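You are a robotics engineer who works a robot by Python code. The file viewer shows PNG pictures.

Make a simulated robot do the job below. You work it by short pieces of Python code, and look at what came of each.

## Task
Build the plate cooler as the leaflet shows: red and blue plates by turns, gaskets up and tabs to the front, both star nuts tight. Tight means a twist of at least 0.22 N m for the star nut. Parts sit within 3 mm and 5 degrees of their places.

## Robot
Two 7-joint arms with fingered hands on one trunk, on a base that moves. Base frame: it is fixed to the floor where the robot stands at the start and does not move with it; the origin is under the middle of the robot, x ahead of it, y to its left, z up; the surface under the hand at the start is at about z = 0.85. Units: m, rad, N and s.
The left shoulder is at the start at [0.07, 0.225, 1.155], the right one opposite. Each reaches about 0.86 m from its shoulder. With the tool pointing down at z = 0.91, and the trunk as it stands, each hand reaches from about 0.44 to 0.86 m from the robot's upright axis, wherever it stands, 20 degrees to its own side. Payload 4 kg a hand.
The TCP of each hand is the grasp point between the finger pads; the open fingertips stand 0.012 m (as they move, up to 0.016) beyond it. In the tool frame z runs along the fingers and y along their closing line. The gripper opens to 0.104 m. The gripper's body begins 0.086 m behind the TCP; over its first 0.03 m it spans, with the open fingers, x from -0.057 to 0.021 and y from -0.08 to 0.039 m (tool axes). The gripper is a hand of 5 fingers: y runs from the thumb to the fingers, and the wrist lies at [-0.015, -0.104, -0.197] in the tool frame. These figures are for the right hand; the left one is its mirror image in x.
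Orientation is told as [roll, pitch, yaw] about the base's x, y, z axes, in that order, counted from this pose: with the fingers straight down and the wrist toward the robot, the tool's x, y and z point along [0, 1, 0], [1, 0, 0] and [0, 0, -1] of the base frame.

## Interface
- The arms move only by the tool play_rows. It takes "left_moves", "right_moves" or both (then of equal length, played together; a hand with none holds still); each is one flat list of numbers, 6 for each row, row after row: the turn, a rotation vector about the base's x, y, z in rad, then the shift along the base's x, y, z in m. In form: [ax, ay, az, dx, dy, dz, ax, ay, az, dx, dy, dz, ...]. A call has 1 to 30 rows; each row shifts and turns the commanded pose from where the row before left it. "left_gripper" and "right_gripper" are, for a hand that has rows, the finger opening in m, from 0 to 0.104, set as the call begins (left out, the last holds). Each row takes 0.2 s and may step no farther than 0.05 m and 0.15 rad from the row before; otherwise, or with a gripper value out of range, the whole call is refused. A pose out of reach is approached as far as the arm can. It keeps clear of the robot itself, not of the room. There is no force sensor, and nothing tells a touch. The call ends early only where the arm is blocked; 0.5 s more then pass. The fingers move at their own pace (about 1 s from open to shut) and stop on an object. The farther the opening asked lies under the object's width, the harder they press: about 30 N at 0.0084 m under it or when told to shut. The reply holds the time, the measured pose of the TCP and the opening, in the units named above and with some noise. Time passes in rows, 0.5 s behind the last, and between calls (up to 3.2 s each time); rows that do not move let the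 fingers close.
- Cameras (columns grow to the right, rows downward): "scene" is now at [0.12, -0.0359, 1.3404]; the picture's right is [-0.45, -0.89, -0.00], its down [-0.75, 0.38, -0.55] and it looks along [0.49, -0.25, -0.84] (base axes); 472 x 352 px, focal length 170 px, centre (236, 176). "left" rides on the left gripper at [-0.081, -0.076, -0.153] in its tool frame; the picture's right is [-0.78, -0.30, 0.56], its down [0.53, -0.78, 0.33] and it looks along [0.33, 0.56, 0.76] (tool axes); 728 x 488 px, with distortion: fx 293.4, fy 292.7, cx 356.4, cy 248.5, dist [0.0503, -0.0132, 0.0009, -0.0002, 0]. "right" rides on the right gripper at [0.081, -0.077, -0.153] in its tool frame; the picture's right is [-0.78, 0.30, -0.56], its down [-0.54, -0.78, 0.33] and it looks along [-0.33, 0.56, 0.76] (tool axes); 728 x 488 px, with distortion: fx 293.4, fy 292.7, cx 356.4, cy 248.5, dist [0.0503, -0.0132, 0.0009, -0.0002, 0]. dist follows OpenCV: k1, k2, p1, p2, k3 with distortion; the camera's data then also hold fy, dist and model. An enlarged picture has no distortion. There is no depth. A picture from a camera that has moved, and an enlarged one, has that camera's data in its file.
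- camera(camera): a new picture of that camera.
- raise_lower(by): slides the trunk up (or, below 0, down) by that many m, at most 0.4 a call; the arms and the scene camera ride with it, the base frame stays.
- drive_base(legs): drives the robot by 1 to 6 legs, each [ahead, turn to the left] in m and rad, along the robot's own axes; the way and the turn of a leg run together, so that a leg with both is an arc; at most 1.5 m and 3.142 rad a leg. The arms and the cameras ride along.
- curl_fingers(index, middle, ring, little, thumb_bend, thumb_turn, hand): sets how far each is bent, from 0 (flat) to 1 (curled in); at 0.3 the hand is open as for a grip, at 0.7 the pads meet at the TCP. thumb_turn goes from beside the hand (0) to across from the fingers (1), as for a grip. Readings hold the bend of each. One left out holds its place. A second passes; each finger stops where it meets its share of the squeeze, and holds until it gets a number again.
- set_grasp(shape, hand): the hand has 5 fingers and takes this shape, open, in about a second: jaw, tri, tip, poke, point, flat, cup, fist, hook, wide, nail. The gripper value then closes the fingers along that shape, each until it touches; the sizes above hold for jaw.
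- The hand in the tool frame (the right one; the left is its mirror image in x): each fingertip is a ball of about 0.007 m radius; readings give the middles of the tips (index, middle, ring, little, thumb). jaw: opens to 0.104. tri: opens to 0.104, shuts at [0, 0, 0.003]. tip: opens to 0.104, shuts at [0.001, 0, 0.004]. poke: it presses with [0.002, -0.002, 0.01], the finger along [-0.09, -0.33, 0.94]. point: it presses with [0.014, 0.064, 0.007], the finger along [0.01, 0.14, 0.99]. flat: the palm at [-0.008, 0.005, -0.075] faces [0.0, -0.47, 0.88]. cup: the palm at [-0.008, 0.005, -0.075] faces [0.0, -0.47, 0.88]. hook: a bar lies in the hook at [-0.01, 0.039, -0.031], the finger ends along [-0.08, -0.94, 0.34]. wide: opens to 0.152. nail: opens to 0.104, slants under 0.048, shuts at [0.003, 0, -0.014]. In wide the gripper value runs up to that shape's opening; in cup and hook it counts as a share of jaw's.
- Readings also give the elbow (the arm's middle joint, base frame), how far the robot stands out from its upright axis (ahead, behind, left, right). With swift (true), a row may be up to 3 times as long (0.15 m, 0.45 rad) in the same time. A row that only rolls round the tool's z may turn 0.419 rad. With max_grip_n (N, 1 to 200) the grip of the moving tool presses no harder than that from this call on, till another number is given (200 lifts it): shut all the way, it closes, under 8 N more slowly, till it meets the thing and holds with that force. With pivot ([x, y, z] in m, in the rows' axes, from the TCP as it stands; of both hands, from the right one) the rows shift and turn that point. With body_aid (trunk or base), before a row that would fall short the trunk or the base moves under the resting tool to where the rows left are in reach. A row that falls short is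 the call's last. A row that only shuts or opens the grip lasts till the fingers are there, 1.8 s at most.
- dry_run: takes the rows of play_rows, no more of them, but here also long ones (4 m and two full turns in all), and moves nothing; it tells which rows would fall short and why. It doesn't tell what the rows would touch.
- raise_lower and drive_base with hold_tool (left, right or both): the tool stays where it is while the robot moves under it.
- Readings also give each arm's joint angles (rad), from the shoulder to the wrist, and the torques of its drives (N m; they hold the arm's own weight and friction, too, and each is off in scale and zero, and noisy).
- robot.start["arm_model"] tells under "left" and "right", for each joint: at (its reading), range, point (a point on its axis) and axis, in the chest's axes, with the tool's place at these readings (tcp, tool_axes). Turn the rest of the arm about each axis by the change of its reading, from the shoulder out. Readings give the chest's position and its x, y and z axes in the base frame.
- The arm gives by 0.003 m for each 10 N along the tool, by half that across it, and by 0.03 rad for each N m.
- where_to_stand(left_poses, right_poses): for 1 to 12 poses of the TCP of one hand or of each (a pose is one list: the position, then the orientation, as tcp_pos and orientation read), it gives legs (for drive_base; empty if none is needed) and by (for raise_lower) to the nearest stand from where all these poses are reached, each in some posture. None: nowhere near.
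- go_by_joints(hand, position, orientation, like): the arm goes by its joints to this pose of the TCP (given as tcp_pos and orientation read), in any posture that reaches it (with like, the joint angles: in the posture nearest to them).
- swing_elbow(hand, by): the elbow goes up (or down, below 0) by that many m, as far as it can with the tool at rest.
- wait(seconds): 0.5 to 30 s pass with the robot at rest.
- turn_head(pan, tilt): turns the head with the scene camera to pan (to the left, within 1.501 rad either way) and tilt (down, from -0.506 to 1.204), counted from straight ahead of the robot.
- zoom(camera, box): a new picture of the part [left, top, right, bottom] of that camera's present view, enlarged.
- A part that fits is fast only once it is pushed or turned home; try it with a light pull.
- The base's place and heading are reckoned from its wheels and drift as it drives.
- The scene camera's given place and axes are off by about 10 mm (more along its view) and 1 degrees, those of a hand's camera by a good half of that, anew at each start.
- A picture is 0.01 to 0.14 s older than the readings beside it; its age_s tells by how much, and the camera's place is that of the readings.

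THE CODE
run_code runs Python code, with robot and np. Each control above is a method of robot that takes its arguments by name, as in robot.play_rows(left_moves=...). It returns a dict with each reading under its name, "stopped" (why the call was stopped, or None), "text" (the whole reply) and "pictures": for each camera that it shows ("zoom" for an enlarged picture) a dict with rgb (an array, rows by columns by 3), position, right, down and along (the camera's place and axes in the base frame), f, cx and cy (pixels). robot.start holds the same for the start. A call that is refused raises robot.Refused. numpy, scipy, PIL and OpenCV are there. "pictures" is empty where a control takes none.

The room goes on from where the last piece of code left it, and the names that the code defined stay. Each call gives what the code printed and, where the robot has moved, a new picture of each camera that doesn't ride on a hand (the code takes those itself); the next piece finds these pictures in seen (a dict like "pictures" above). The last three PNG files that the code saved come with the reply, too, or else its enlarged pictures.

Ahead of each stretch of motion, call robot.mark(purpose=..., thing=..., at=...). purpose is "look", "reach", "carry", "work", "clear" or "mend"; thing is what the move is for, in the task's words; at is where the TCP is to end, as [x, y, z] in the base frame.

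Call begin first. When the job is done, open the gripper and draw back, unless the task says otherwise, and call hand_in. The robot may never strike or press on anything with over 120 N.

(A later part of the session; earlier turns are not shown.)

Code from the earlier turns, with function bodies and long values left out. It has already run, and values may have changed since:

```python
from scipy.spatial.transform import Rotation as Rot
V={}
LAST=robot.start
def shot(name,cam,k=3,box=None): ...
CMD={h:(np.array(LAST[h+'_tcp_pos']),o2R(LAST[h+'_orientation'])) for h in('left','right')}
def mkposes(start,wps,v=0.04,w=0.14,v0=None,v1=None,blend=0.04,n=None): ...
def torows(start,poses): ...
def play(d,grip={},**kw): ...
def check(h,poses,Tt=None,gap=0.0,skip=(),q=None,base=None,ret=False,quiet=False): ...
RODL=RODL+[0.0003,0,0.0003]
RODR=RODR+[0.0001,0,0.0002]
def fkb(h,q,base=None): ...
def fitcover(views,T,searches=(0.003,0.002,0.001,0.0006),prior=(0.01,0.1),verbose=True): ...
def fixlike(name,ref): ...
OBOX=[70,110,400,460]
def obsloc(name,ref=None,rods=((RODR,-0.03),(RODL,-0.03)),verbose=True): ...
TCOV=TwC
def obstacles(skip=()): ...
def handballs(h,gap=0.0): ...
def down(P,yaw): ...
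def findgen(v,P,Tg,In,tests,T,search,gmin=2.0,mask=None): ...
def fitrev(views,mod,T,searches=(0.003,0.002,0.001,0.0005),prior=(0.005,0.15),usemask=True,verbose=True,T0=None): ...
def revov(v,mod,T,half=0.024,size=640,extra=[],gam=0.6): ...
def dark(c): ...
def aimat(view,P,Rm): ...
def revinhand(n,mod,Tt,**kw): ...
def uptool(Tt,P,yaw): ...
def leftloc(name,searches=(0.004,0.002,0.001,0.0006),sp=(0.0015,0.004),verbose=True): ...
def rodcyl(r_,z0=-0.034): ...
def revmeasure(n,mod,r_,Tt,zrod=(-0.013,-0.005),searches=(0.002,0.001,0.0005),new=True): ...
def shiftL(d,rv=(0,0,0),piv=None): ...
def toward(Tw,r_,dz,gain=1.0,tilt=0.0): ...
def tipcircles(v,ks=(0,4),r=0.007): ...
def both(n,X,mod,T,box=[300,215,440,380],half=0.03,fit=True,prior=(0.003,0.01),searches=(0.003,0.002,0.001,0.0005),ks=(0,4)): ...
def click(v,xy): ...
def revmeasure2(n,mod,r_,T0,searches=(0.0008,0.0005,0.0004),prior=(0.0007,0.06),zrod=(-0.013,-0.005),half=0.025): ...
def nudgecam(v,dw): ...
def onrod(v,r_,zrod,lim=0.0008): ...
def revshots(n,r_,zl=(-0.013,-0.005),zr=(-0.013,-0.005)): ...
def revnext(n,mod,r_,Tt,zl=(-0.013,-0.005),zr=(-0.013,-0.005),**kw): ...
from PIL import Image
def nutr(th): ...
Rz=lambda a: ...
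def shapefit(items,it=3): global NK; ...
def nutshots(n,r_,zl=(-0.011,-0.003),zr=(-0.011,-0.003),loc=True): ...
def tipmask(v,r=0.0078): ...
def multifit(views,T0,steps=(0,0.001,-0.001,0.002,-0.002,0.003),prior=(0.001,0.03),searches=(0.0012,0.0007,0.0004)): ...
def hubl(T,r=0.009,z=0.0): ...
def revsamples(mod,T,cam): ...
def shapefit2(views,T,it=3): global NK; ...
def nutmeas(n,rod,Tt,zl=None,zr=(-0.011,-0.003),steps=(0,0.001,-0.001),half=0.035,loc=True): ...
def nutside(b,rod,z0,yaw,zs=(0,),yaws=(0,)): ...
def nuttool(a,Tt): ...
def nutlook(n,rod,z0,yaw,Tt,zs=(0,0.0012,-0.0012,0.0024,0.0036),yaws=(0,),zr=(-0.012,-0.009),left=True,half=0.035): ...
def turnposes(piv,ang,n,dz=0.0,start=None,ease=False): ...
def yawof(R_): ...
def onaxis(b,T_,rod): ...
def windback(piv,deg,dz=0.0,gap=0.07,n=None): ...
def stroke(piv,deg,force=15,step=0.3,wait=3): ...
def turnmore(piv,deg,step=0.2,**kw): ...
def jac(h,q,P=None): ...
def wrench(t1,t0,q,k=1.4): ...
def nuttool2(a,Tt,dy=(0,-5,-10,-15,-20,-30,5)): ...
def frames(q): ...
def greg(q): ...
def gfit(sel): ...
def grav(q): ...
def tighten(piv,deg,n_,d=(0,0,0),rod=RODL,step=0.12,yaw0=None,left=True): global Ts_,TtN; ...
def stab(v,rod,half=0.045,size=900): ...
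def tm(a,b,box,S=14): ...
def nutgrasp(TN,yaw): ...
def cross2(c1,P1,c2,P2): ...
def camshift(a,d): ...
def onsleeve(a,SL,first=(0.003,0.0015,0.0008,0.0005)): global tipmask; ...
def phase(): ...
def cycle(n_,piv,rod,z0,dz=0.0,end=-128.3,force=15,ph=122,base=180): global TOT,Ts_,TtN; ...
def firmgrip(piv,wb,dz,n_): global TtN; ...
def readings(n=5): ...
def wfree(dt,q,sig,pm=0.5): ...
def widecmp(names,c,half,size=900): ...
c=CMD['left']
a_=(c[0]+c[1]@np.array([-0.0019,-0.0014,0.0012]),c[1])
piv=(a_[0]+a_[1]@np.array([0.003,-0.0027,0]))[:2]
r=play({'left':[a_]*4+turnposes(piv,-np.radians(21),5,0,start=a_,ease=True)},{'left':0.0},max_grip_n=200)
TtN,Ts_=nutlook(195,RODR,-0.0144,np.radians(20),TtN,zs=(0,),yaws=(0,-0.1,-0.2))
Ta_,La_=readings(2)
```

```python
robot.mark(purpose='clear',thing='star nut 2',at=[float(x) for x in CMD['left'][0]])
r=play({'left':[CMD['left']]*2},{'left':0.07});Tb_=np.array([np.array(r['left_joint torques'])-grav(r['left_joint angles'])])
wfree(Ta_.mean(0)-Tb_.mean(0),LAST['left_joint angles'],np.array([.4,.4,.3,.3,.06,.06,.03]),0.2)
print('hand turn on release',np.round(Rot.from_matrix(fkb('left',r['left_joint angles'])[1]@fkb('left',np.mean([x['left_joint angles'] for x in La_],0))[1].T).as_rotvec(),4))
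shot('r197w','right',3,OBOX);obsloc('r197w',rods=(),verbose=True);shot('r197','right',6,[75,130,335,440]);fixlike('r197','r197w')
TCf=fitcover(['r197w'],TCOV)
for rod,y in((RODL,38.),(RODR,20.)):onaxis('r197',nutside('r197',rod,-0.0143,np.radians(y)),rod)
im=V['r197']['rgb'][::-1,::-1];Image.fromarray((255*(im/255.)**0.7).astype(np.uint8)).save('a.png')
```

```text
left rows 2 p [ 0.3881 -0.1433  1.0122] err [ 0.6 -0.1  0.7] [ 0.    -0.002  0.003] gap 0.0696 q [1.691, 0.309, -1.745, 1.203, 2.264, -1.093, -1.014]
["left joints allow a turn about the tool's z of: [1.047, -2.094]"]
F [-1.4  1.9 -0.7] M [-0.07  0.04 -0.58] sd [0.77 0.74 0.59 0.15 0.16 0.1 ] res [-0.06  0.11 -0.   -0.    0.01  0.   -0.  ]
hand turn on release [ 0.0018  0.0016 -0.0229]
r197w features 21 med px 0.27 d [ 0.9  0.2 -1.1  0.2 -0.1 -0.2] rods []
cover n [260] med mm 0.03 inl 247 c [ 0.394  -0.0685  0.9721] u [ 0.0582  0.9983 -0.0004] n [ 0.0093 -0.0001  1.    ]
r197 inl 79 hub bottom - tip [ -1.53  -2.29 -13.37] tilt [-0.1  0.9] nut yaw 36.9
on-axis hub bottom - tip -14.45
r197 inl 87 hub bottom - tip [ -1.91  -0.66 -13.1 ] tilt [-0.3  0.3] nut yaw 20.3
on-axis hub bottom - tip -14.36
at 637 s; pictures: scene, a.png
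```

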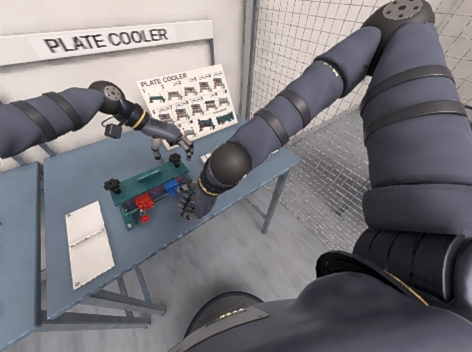

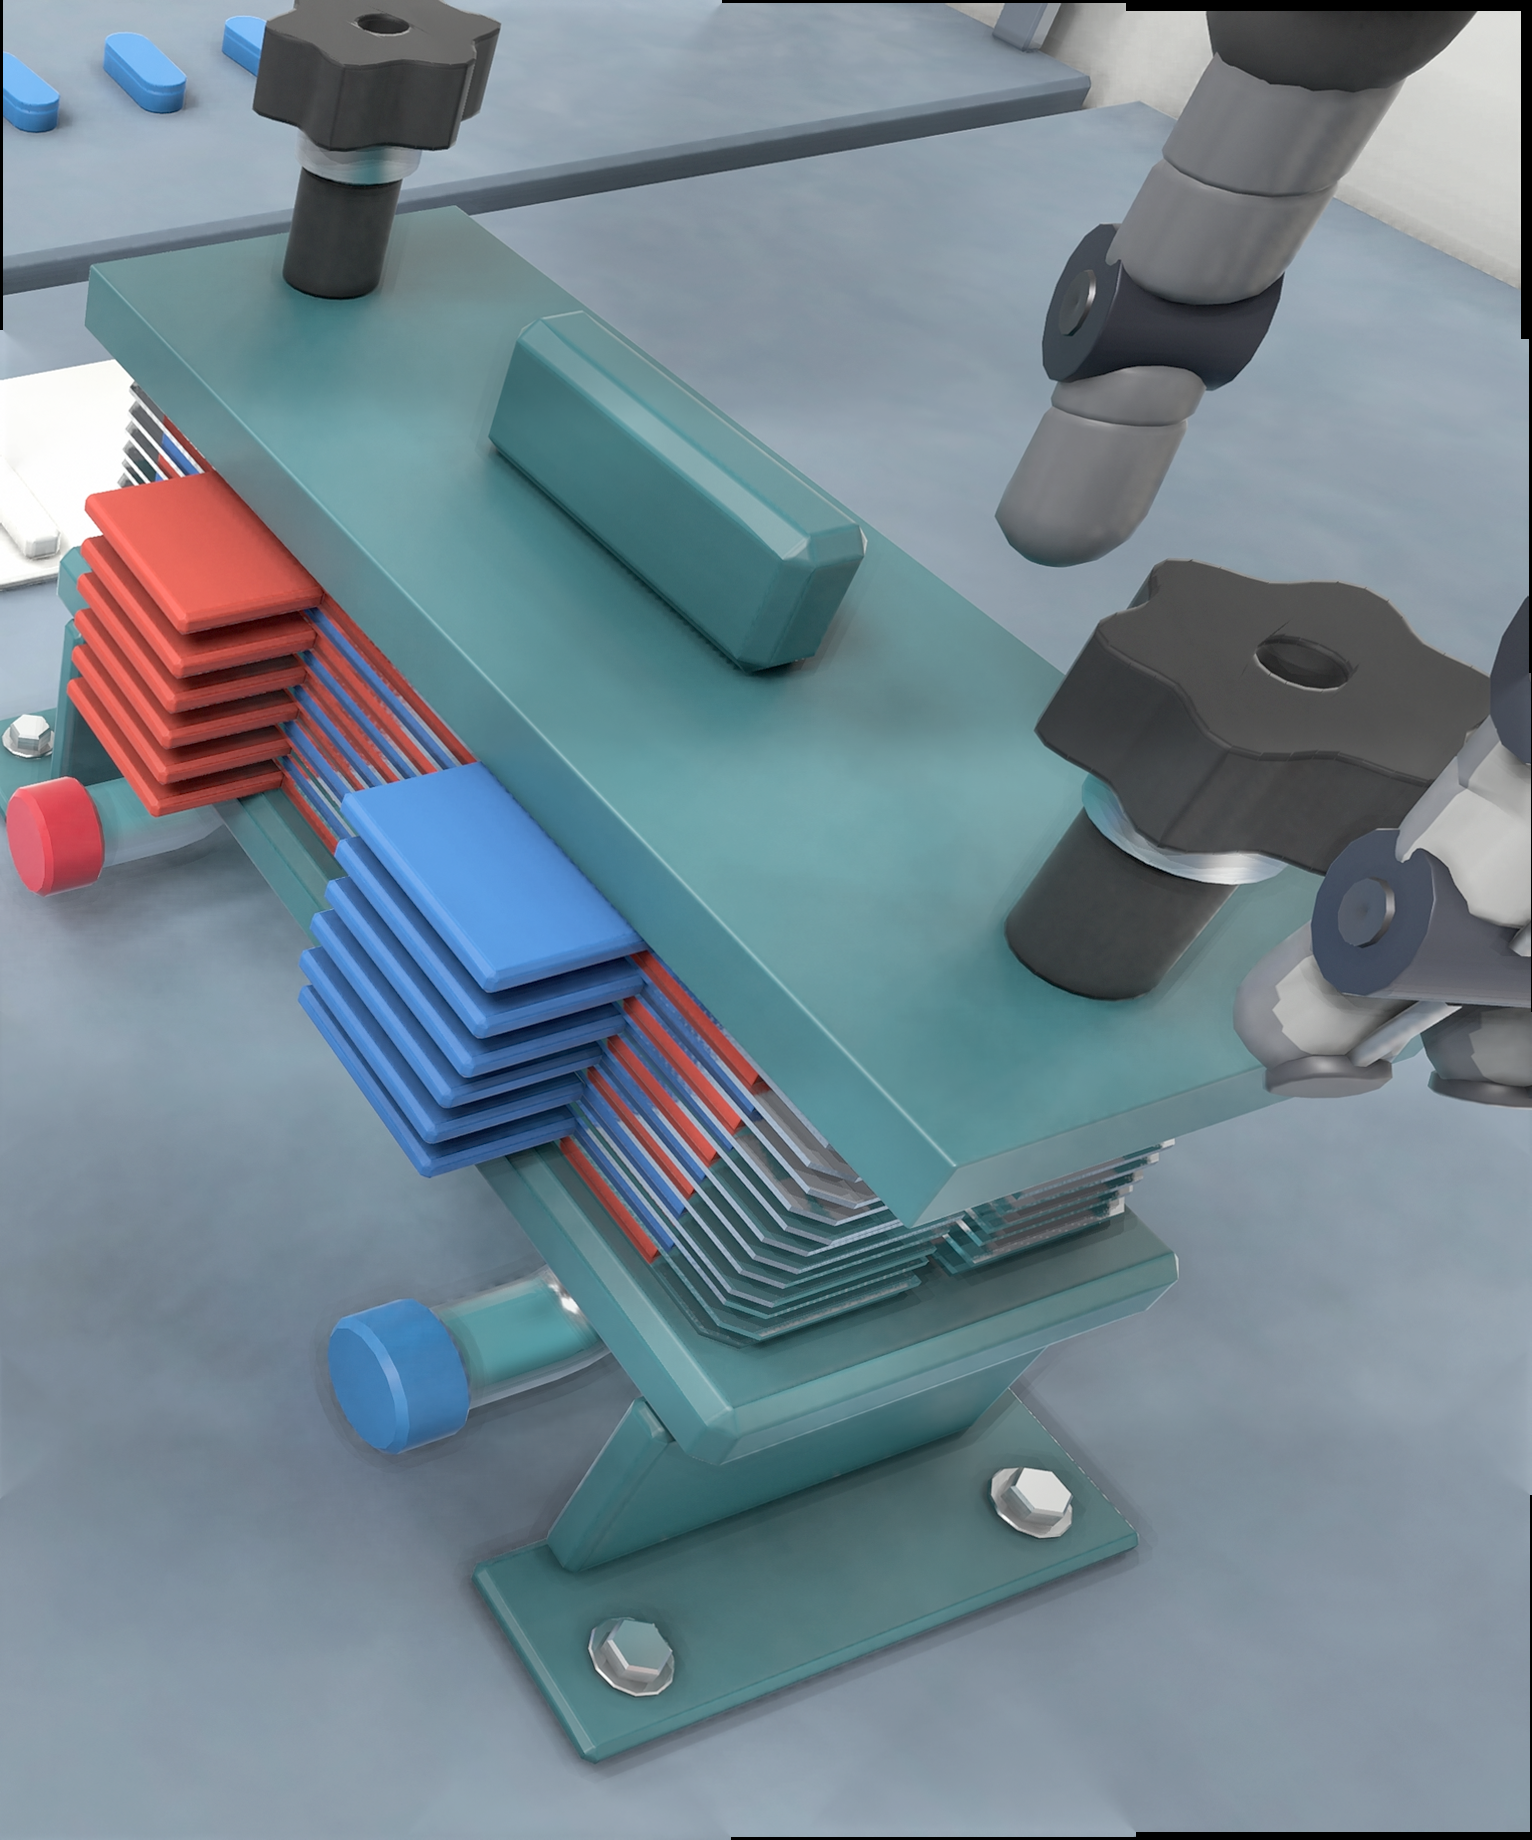

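```python
c=CMD['left'];Re=Rz(np.radians(-70-yawof(c[1])))@c[1];peL=np.array([0.31,0.14,1.12])
psL=mkposes(c,[(c[0]+[0,0,0.075],c[1]),(peL,Re)],v=0.04,v0=0.012,v1=0.012,blend=0.035);check('left',psL,gap=0.09)
cr=CMD['right'];peR=cr[0]+[-0.025,-0.10,0.02]
psR=mkposes(cr,[(peR,cr[1])],v=0.02,n=len(psL));check('right',psR,gap=0.09)
dr=robot.dry_run(left_moves=torows(CMD['left'],psL).ravel().tolist(),right_moves=torows(CMD['right'],psR).ravel().tolist())['text'];print(dr)
if 'every row is in reach' in dr:
    robot.mark(purpose='clear',thing='plate cooler',at=[float(x) for x in peL])
    play({'left':psL,'right':psR},{'left':0.09,'right':0.09})
    p=shot('sfin','scene',6,[55,125,260,290]);Image.fromarray(p['rgb']).save('a.png')
    Image.fromarray(robot.camera(camera='right')['pictures']['right']['rgb'][::-1,::-1]).save('b.png')
    Image.fromarray(robot.camera(camera='left')['pictures']['left']['rgb']).save('c.png')
```

```text
rows 12 near: [('hand', 'nutR', 24, 0), ('hand', 'handle', 25, 0), ('hand', 'rodR', 40, 0), ('hand', 'sl2', 43, 0), ('hand', 'cov', 44, 0)]
  ik err max 0.0000 margin 0.37 q end [ 1.6   1.31 -1.18  2.14  1.87 -1.27 -0.08]
rows 12 near: []
  ik err max 0.0000 margin 0.06 q end [ 1.54  1.1  -1.52  2.46 -1.81  1.12  0.66]
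every row is in reach
left fingertips at the last pose, as now bent (base frame): [[0.316, 0.097, 1.117], [0.333, 0.102, 1.117], [0.331, 0.154, 1.177], [0.341, 0.159, 1.183], [0.295, 0.179, 1.118]]
right fingertips at the last pose, as now bent (base frame): [[0.224, -0.203, 1.016], [0.216, -0.188, 1.017], [0.204, -0.175, 1.019], [0.187, -0.168, 1.023], [0.23, -0.194, 1.041]]
left rows 12 p [0.311  0.1405 1.1212] err [1.  0.5 1.2] [0.002 0.002 0.004] gap 0.09 q [2.299, 1.312, -1.957, 2.142, 1.986, -1.105, -0.147]
right rows 12 p [ 0.2238 -0.199   1.0303] err [-0.8 -0.7  1.7] [ 0.002 -0.004 -0.001] gap 0.0901 q [2.133, 1.025, -2.162, 2.464, -1.77, 0.819, 0.752]
["left joints allow a turn about the tool's z of: [2.967, -3.142]", "right joints allow a turn about the tool's z of: [3.665, -0.175]"]
at 640 s; pictures: scene, a.png, b.png, c.png
```

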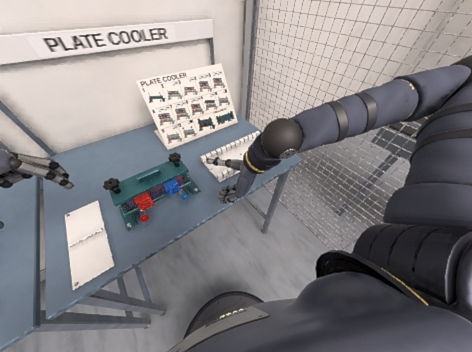

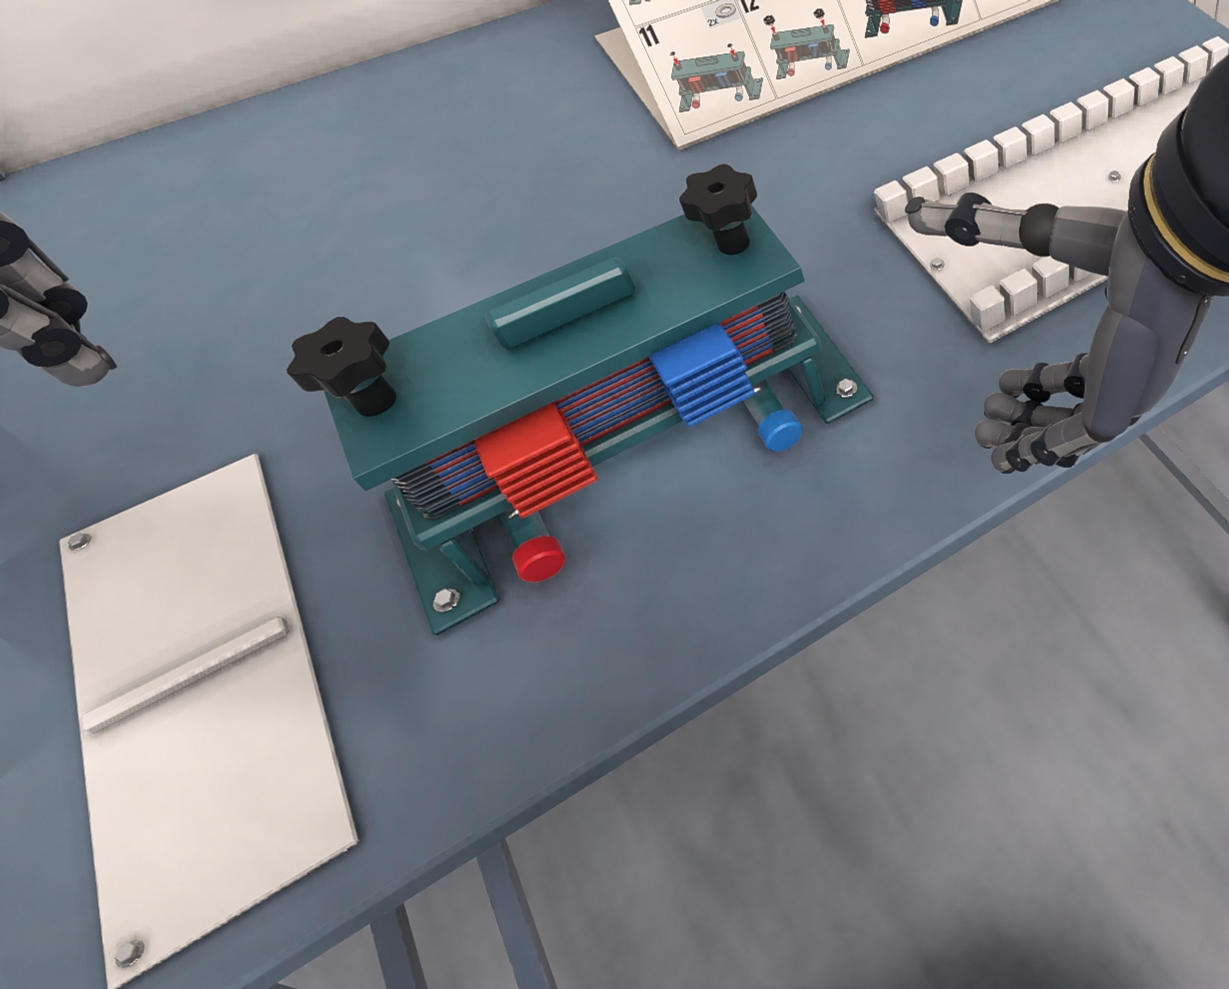

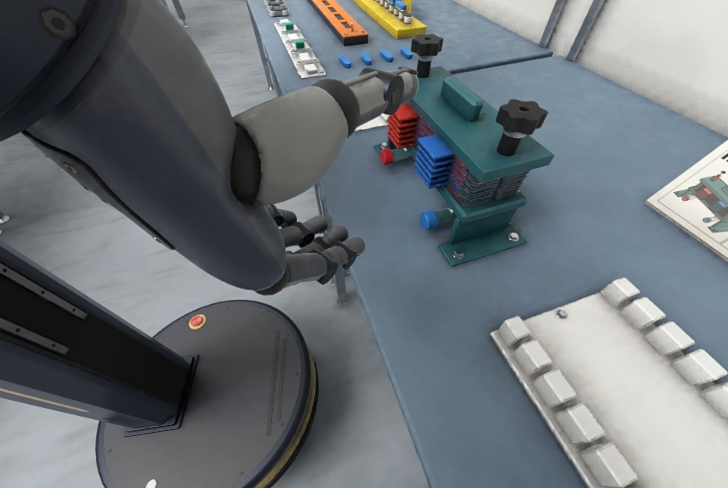

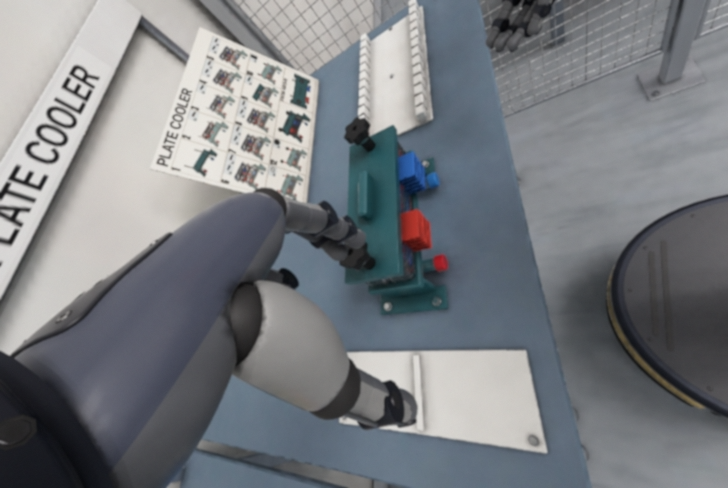

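Request:
hand_in()

```text
Handed in.
```

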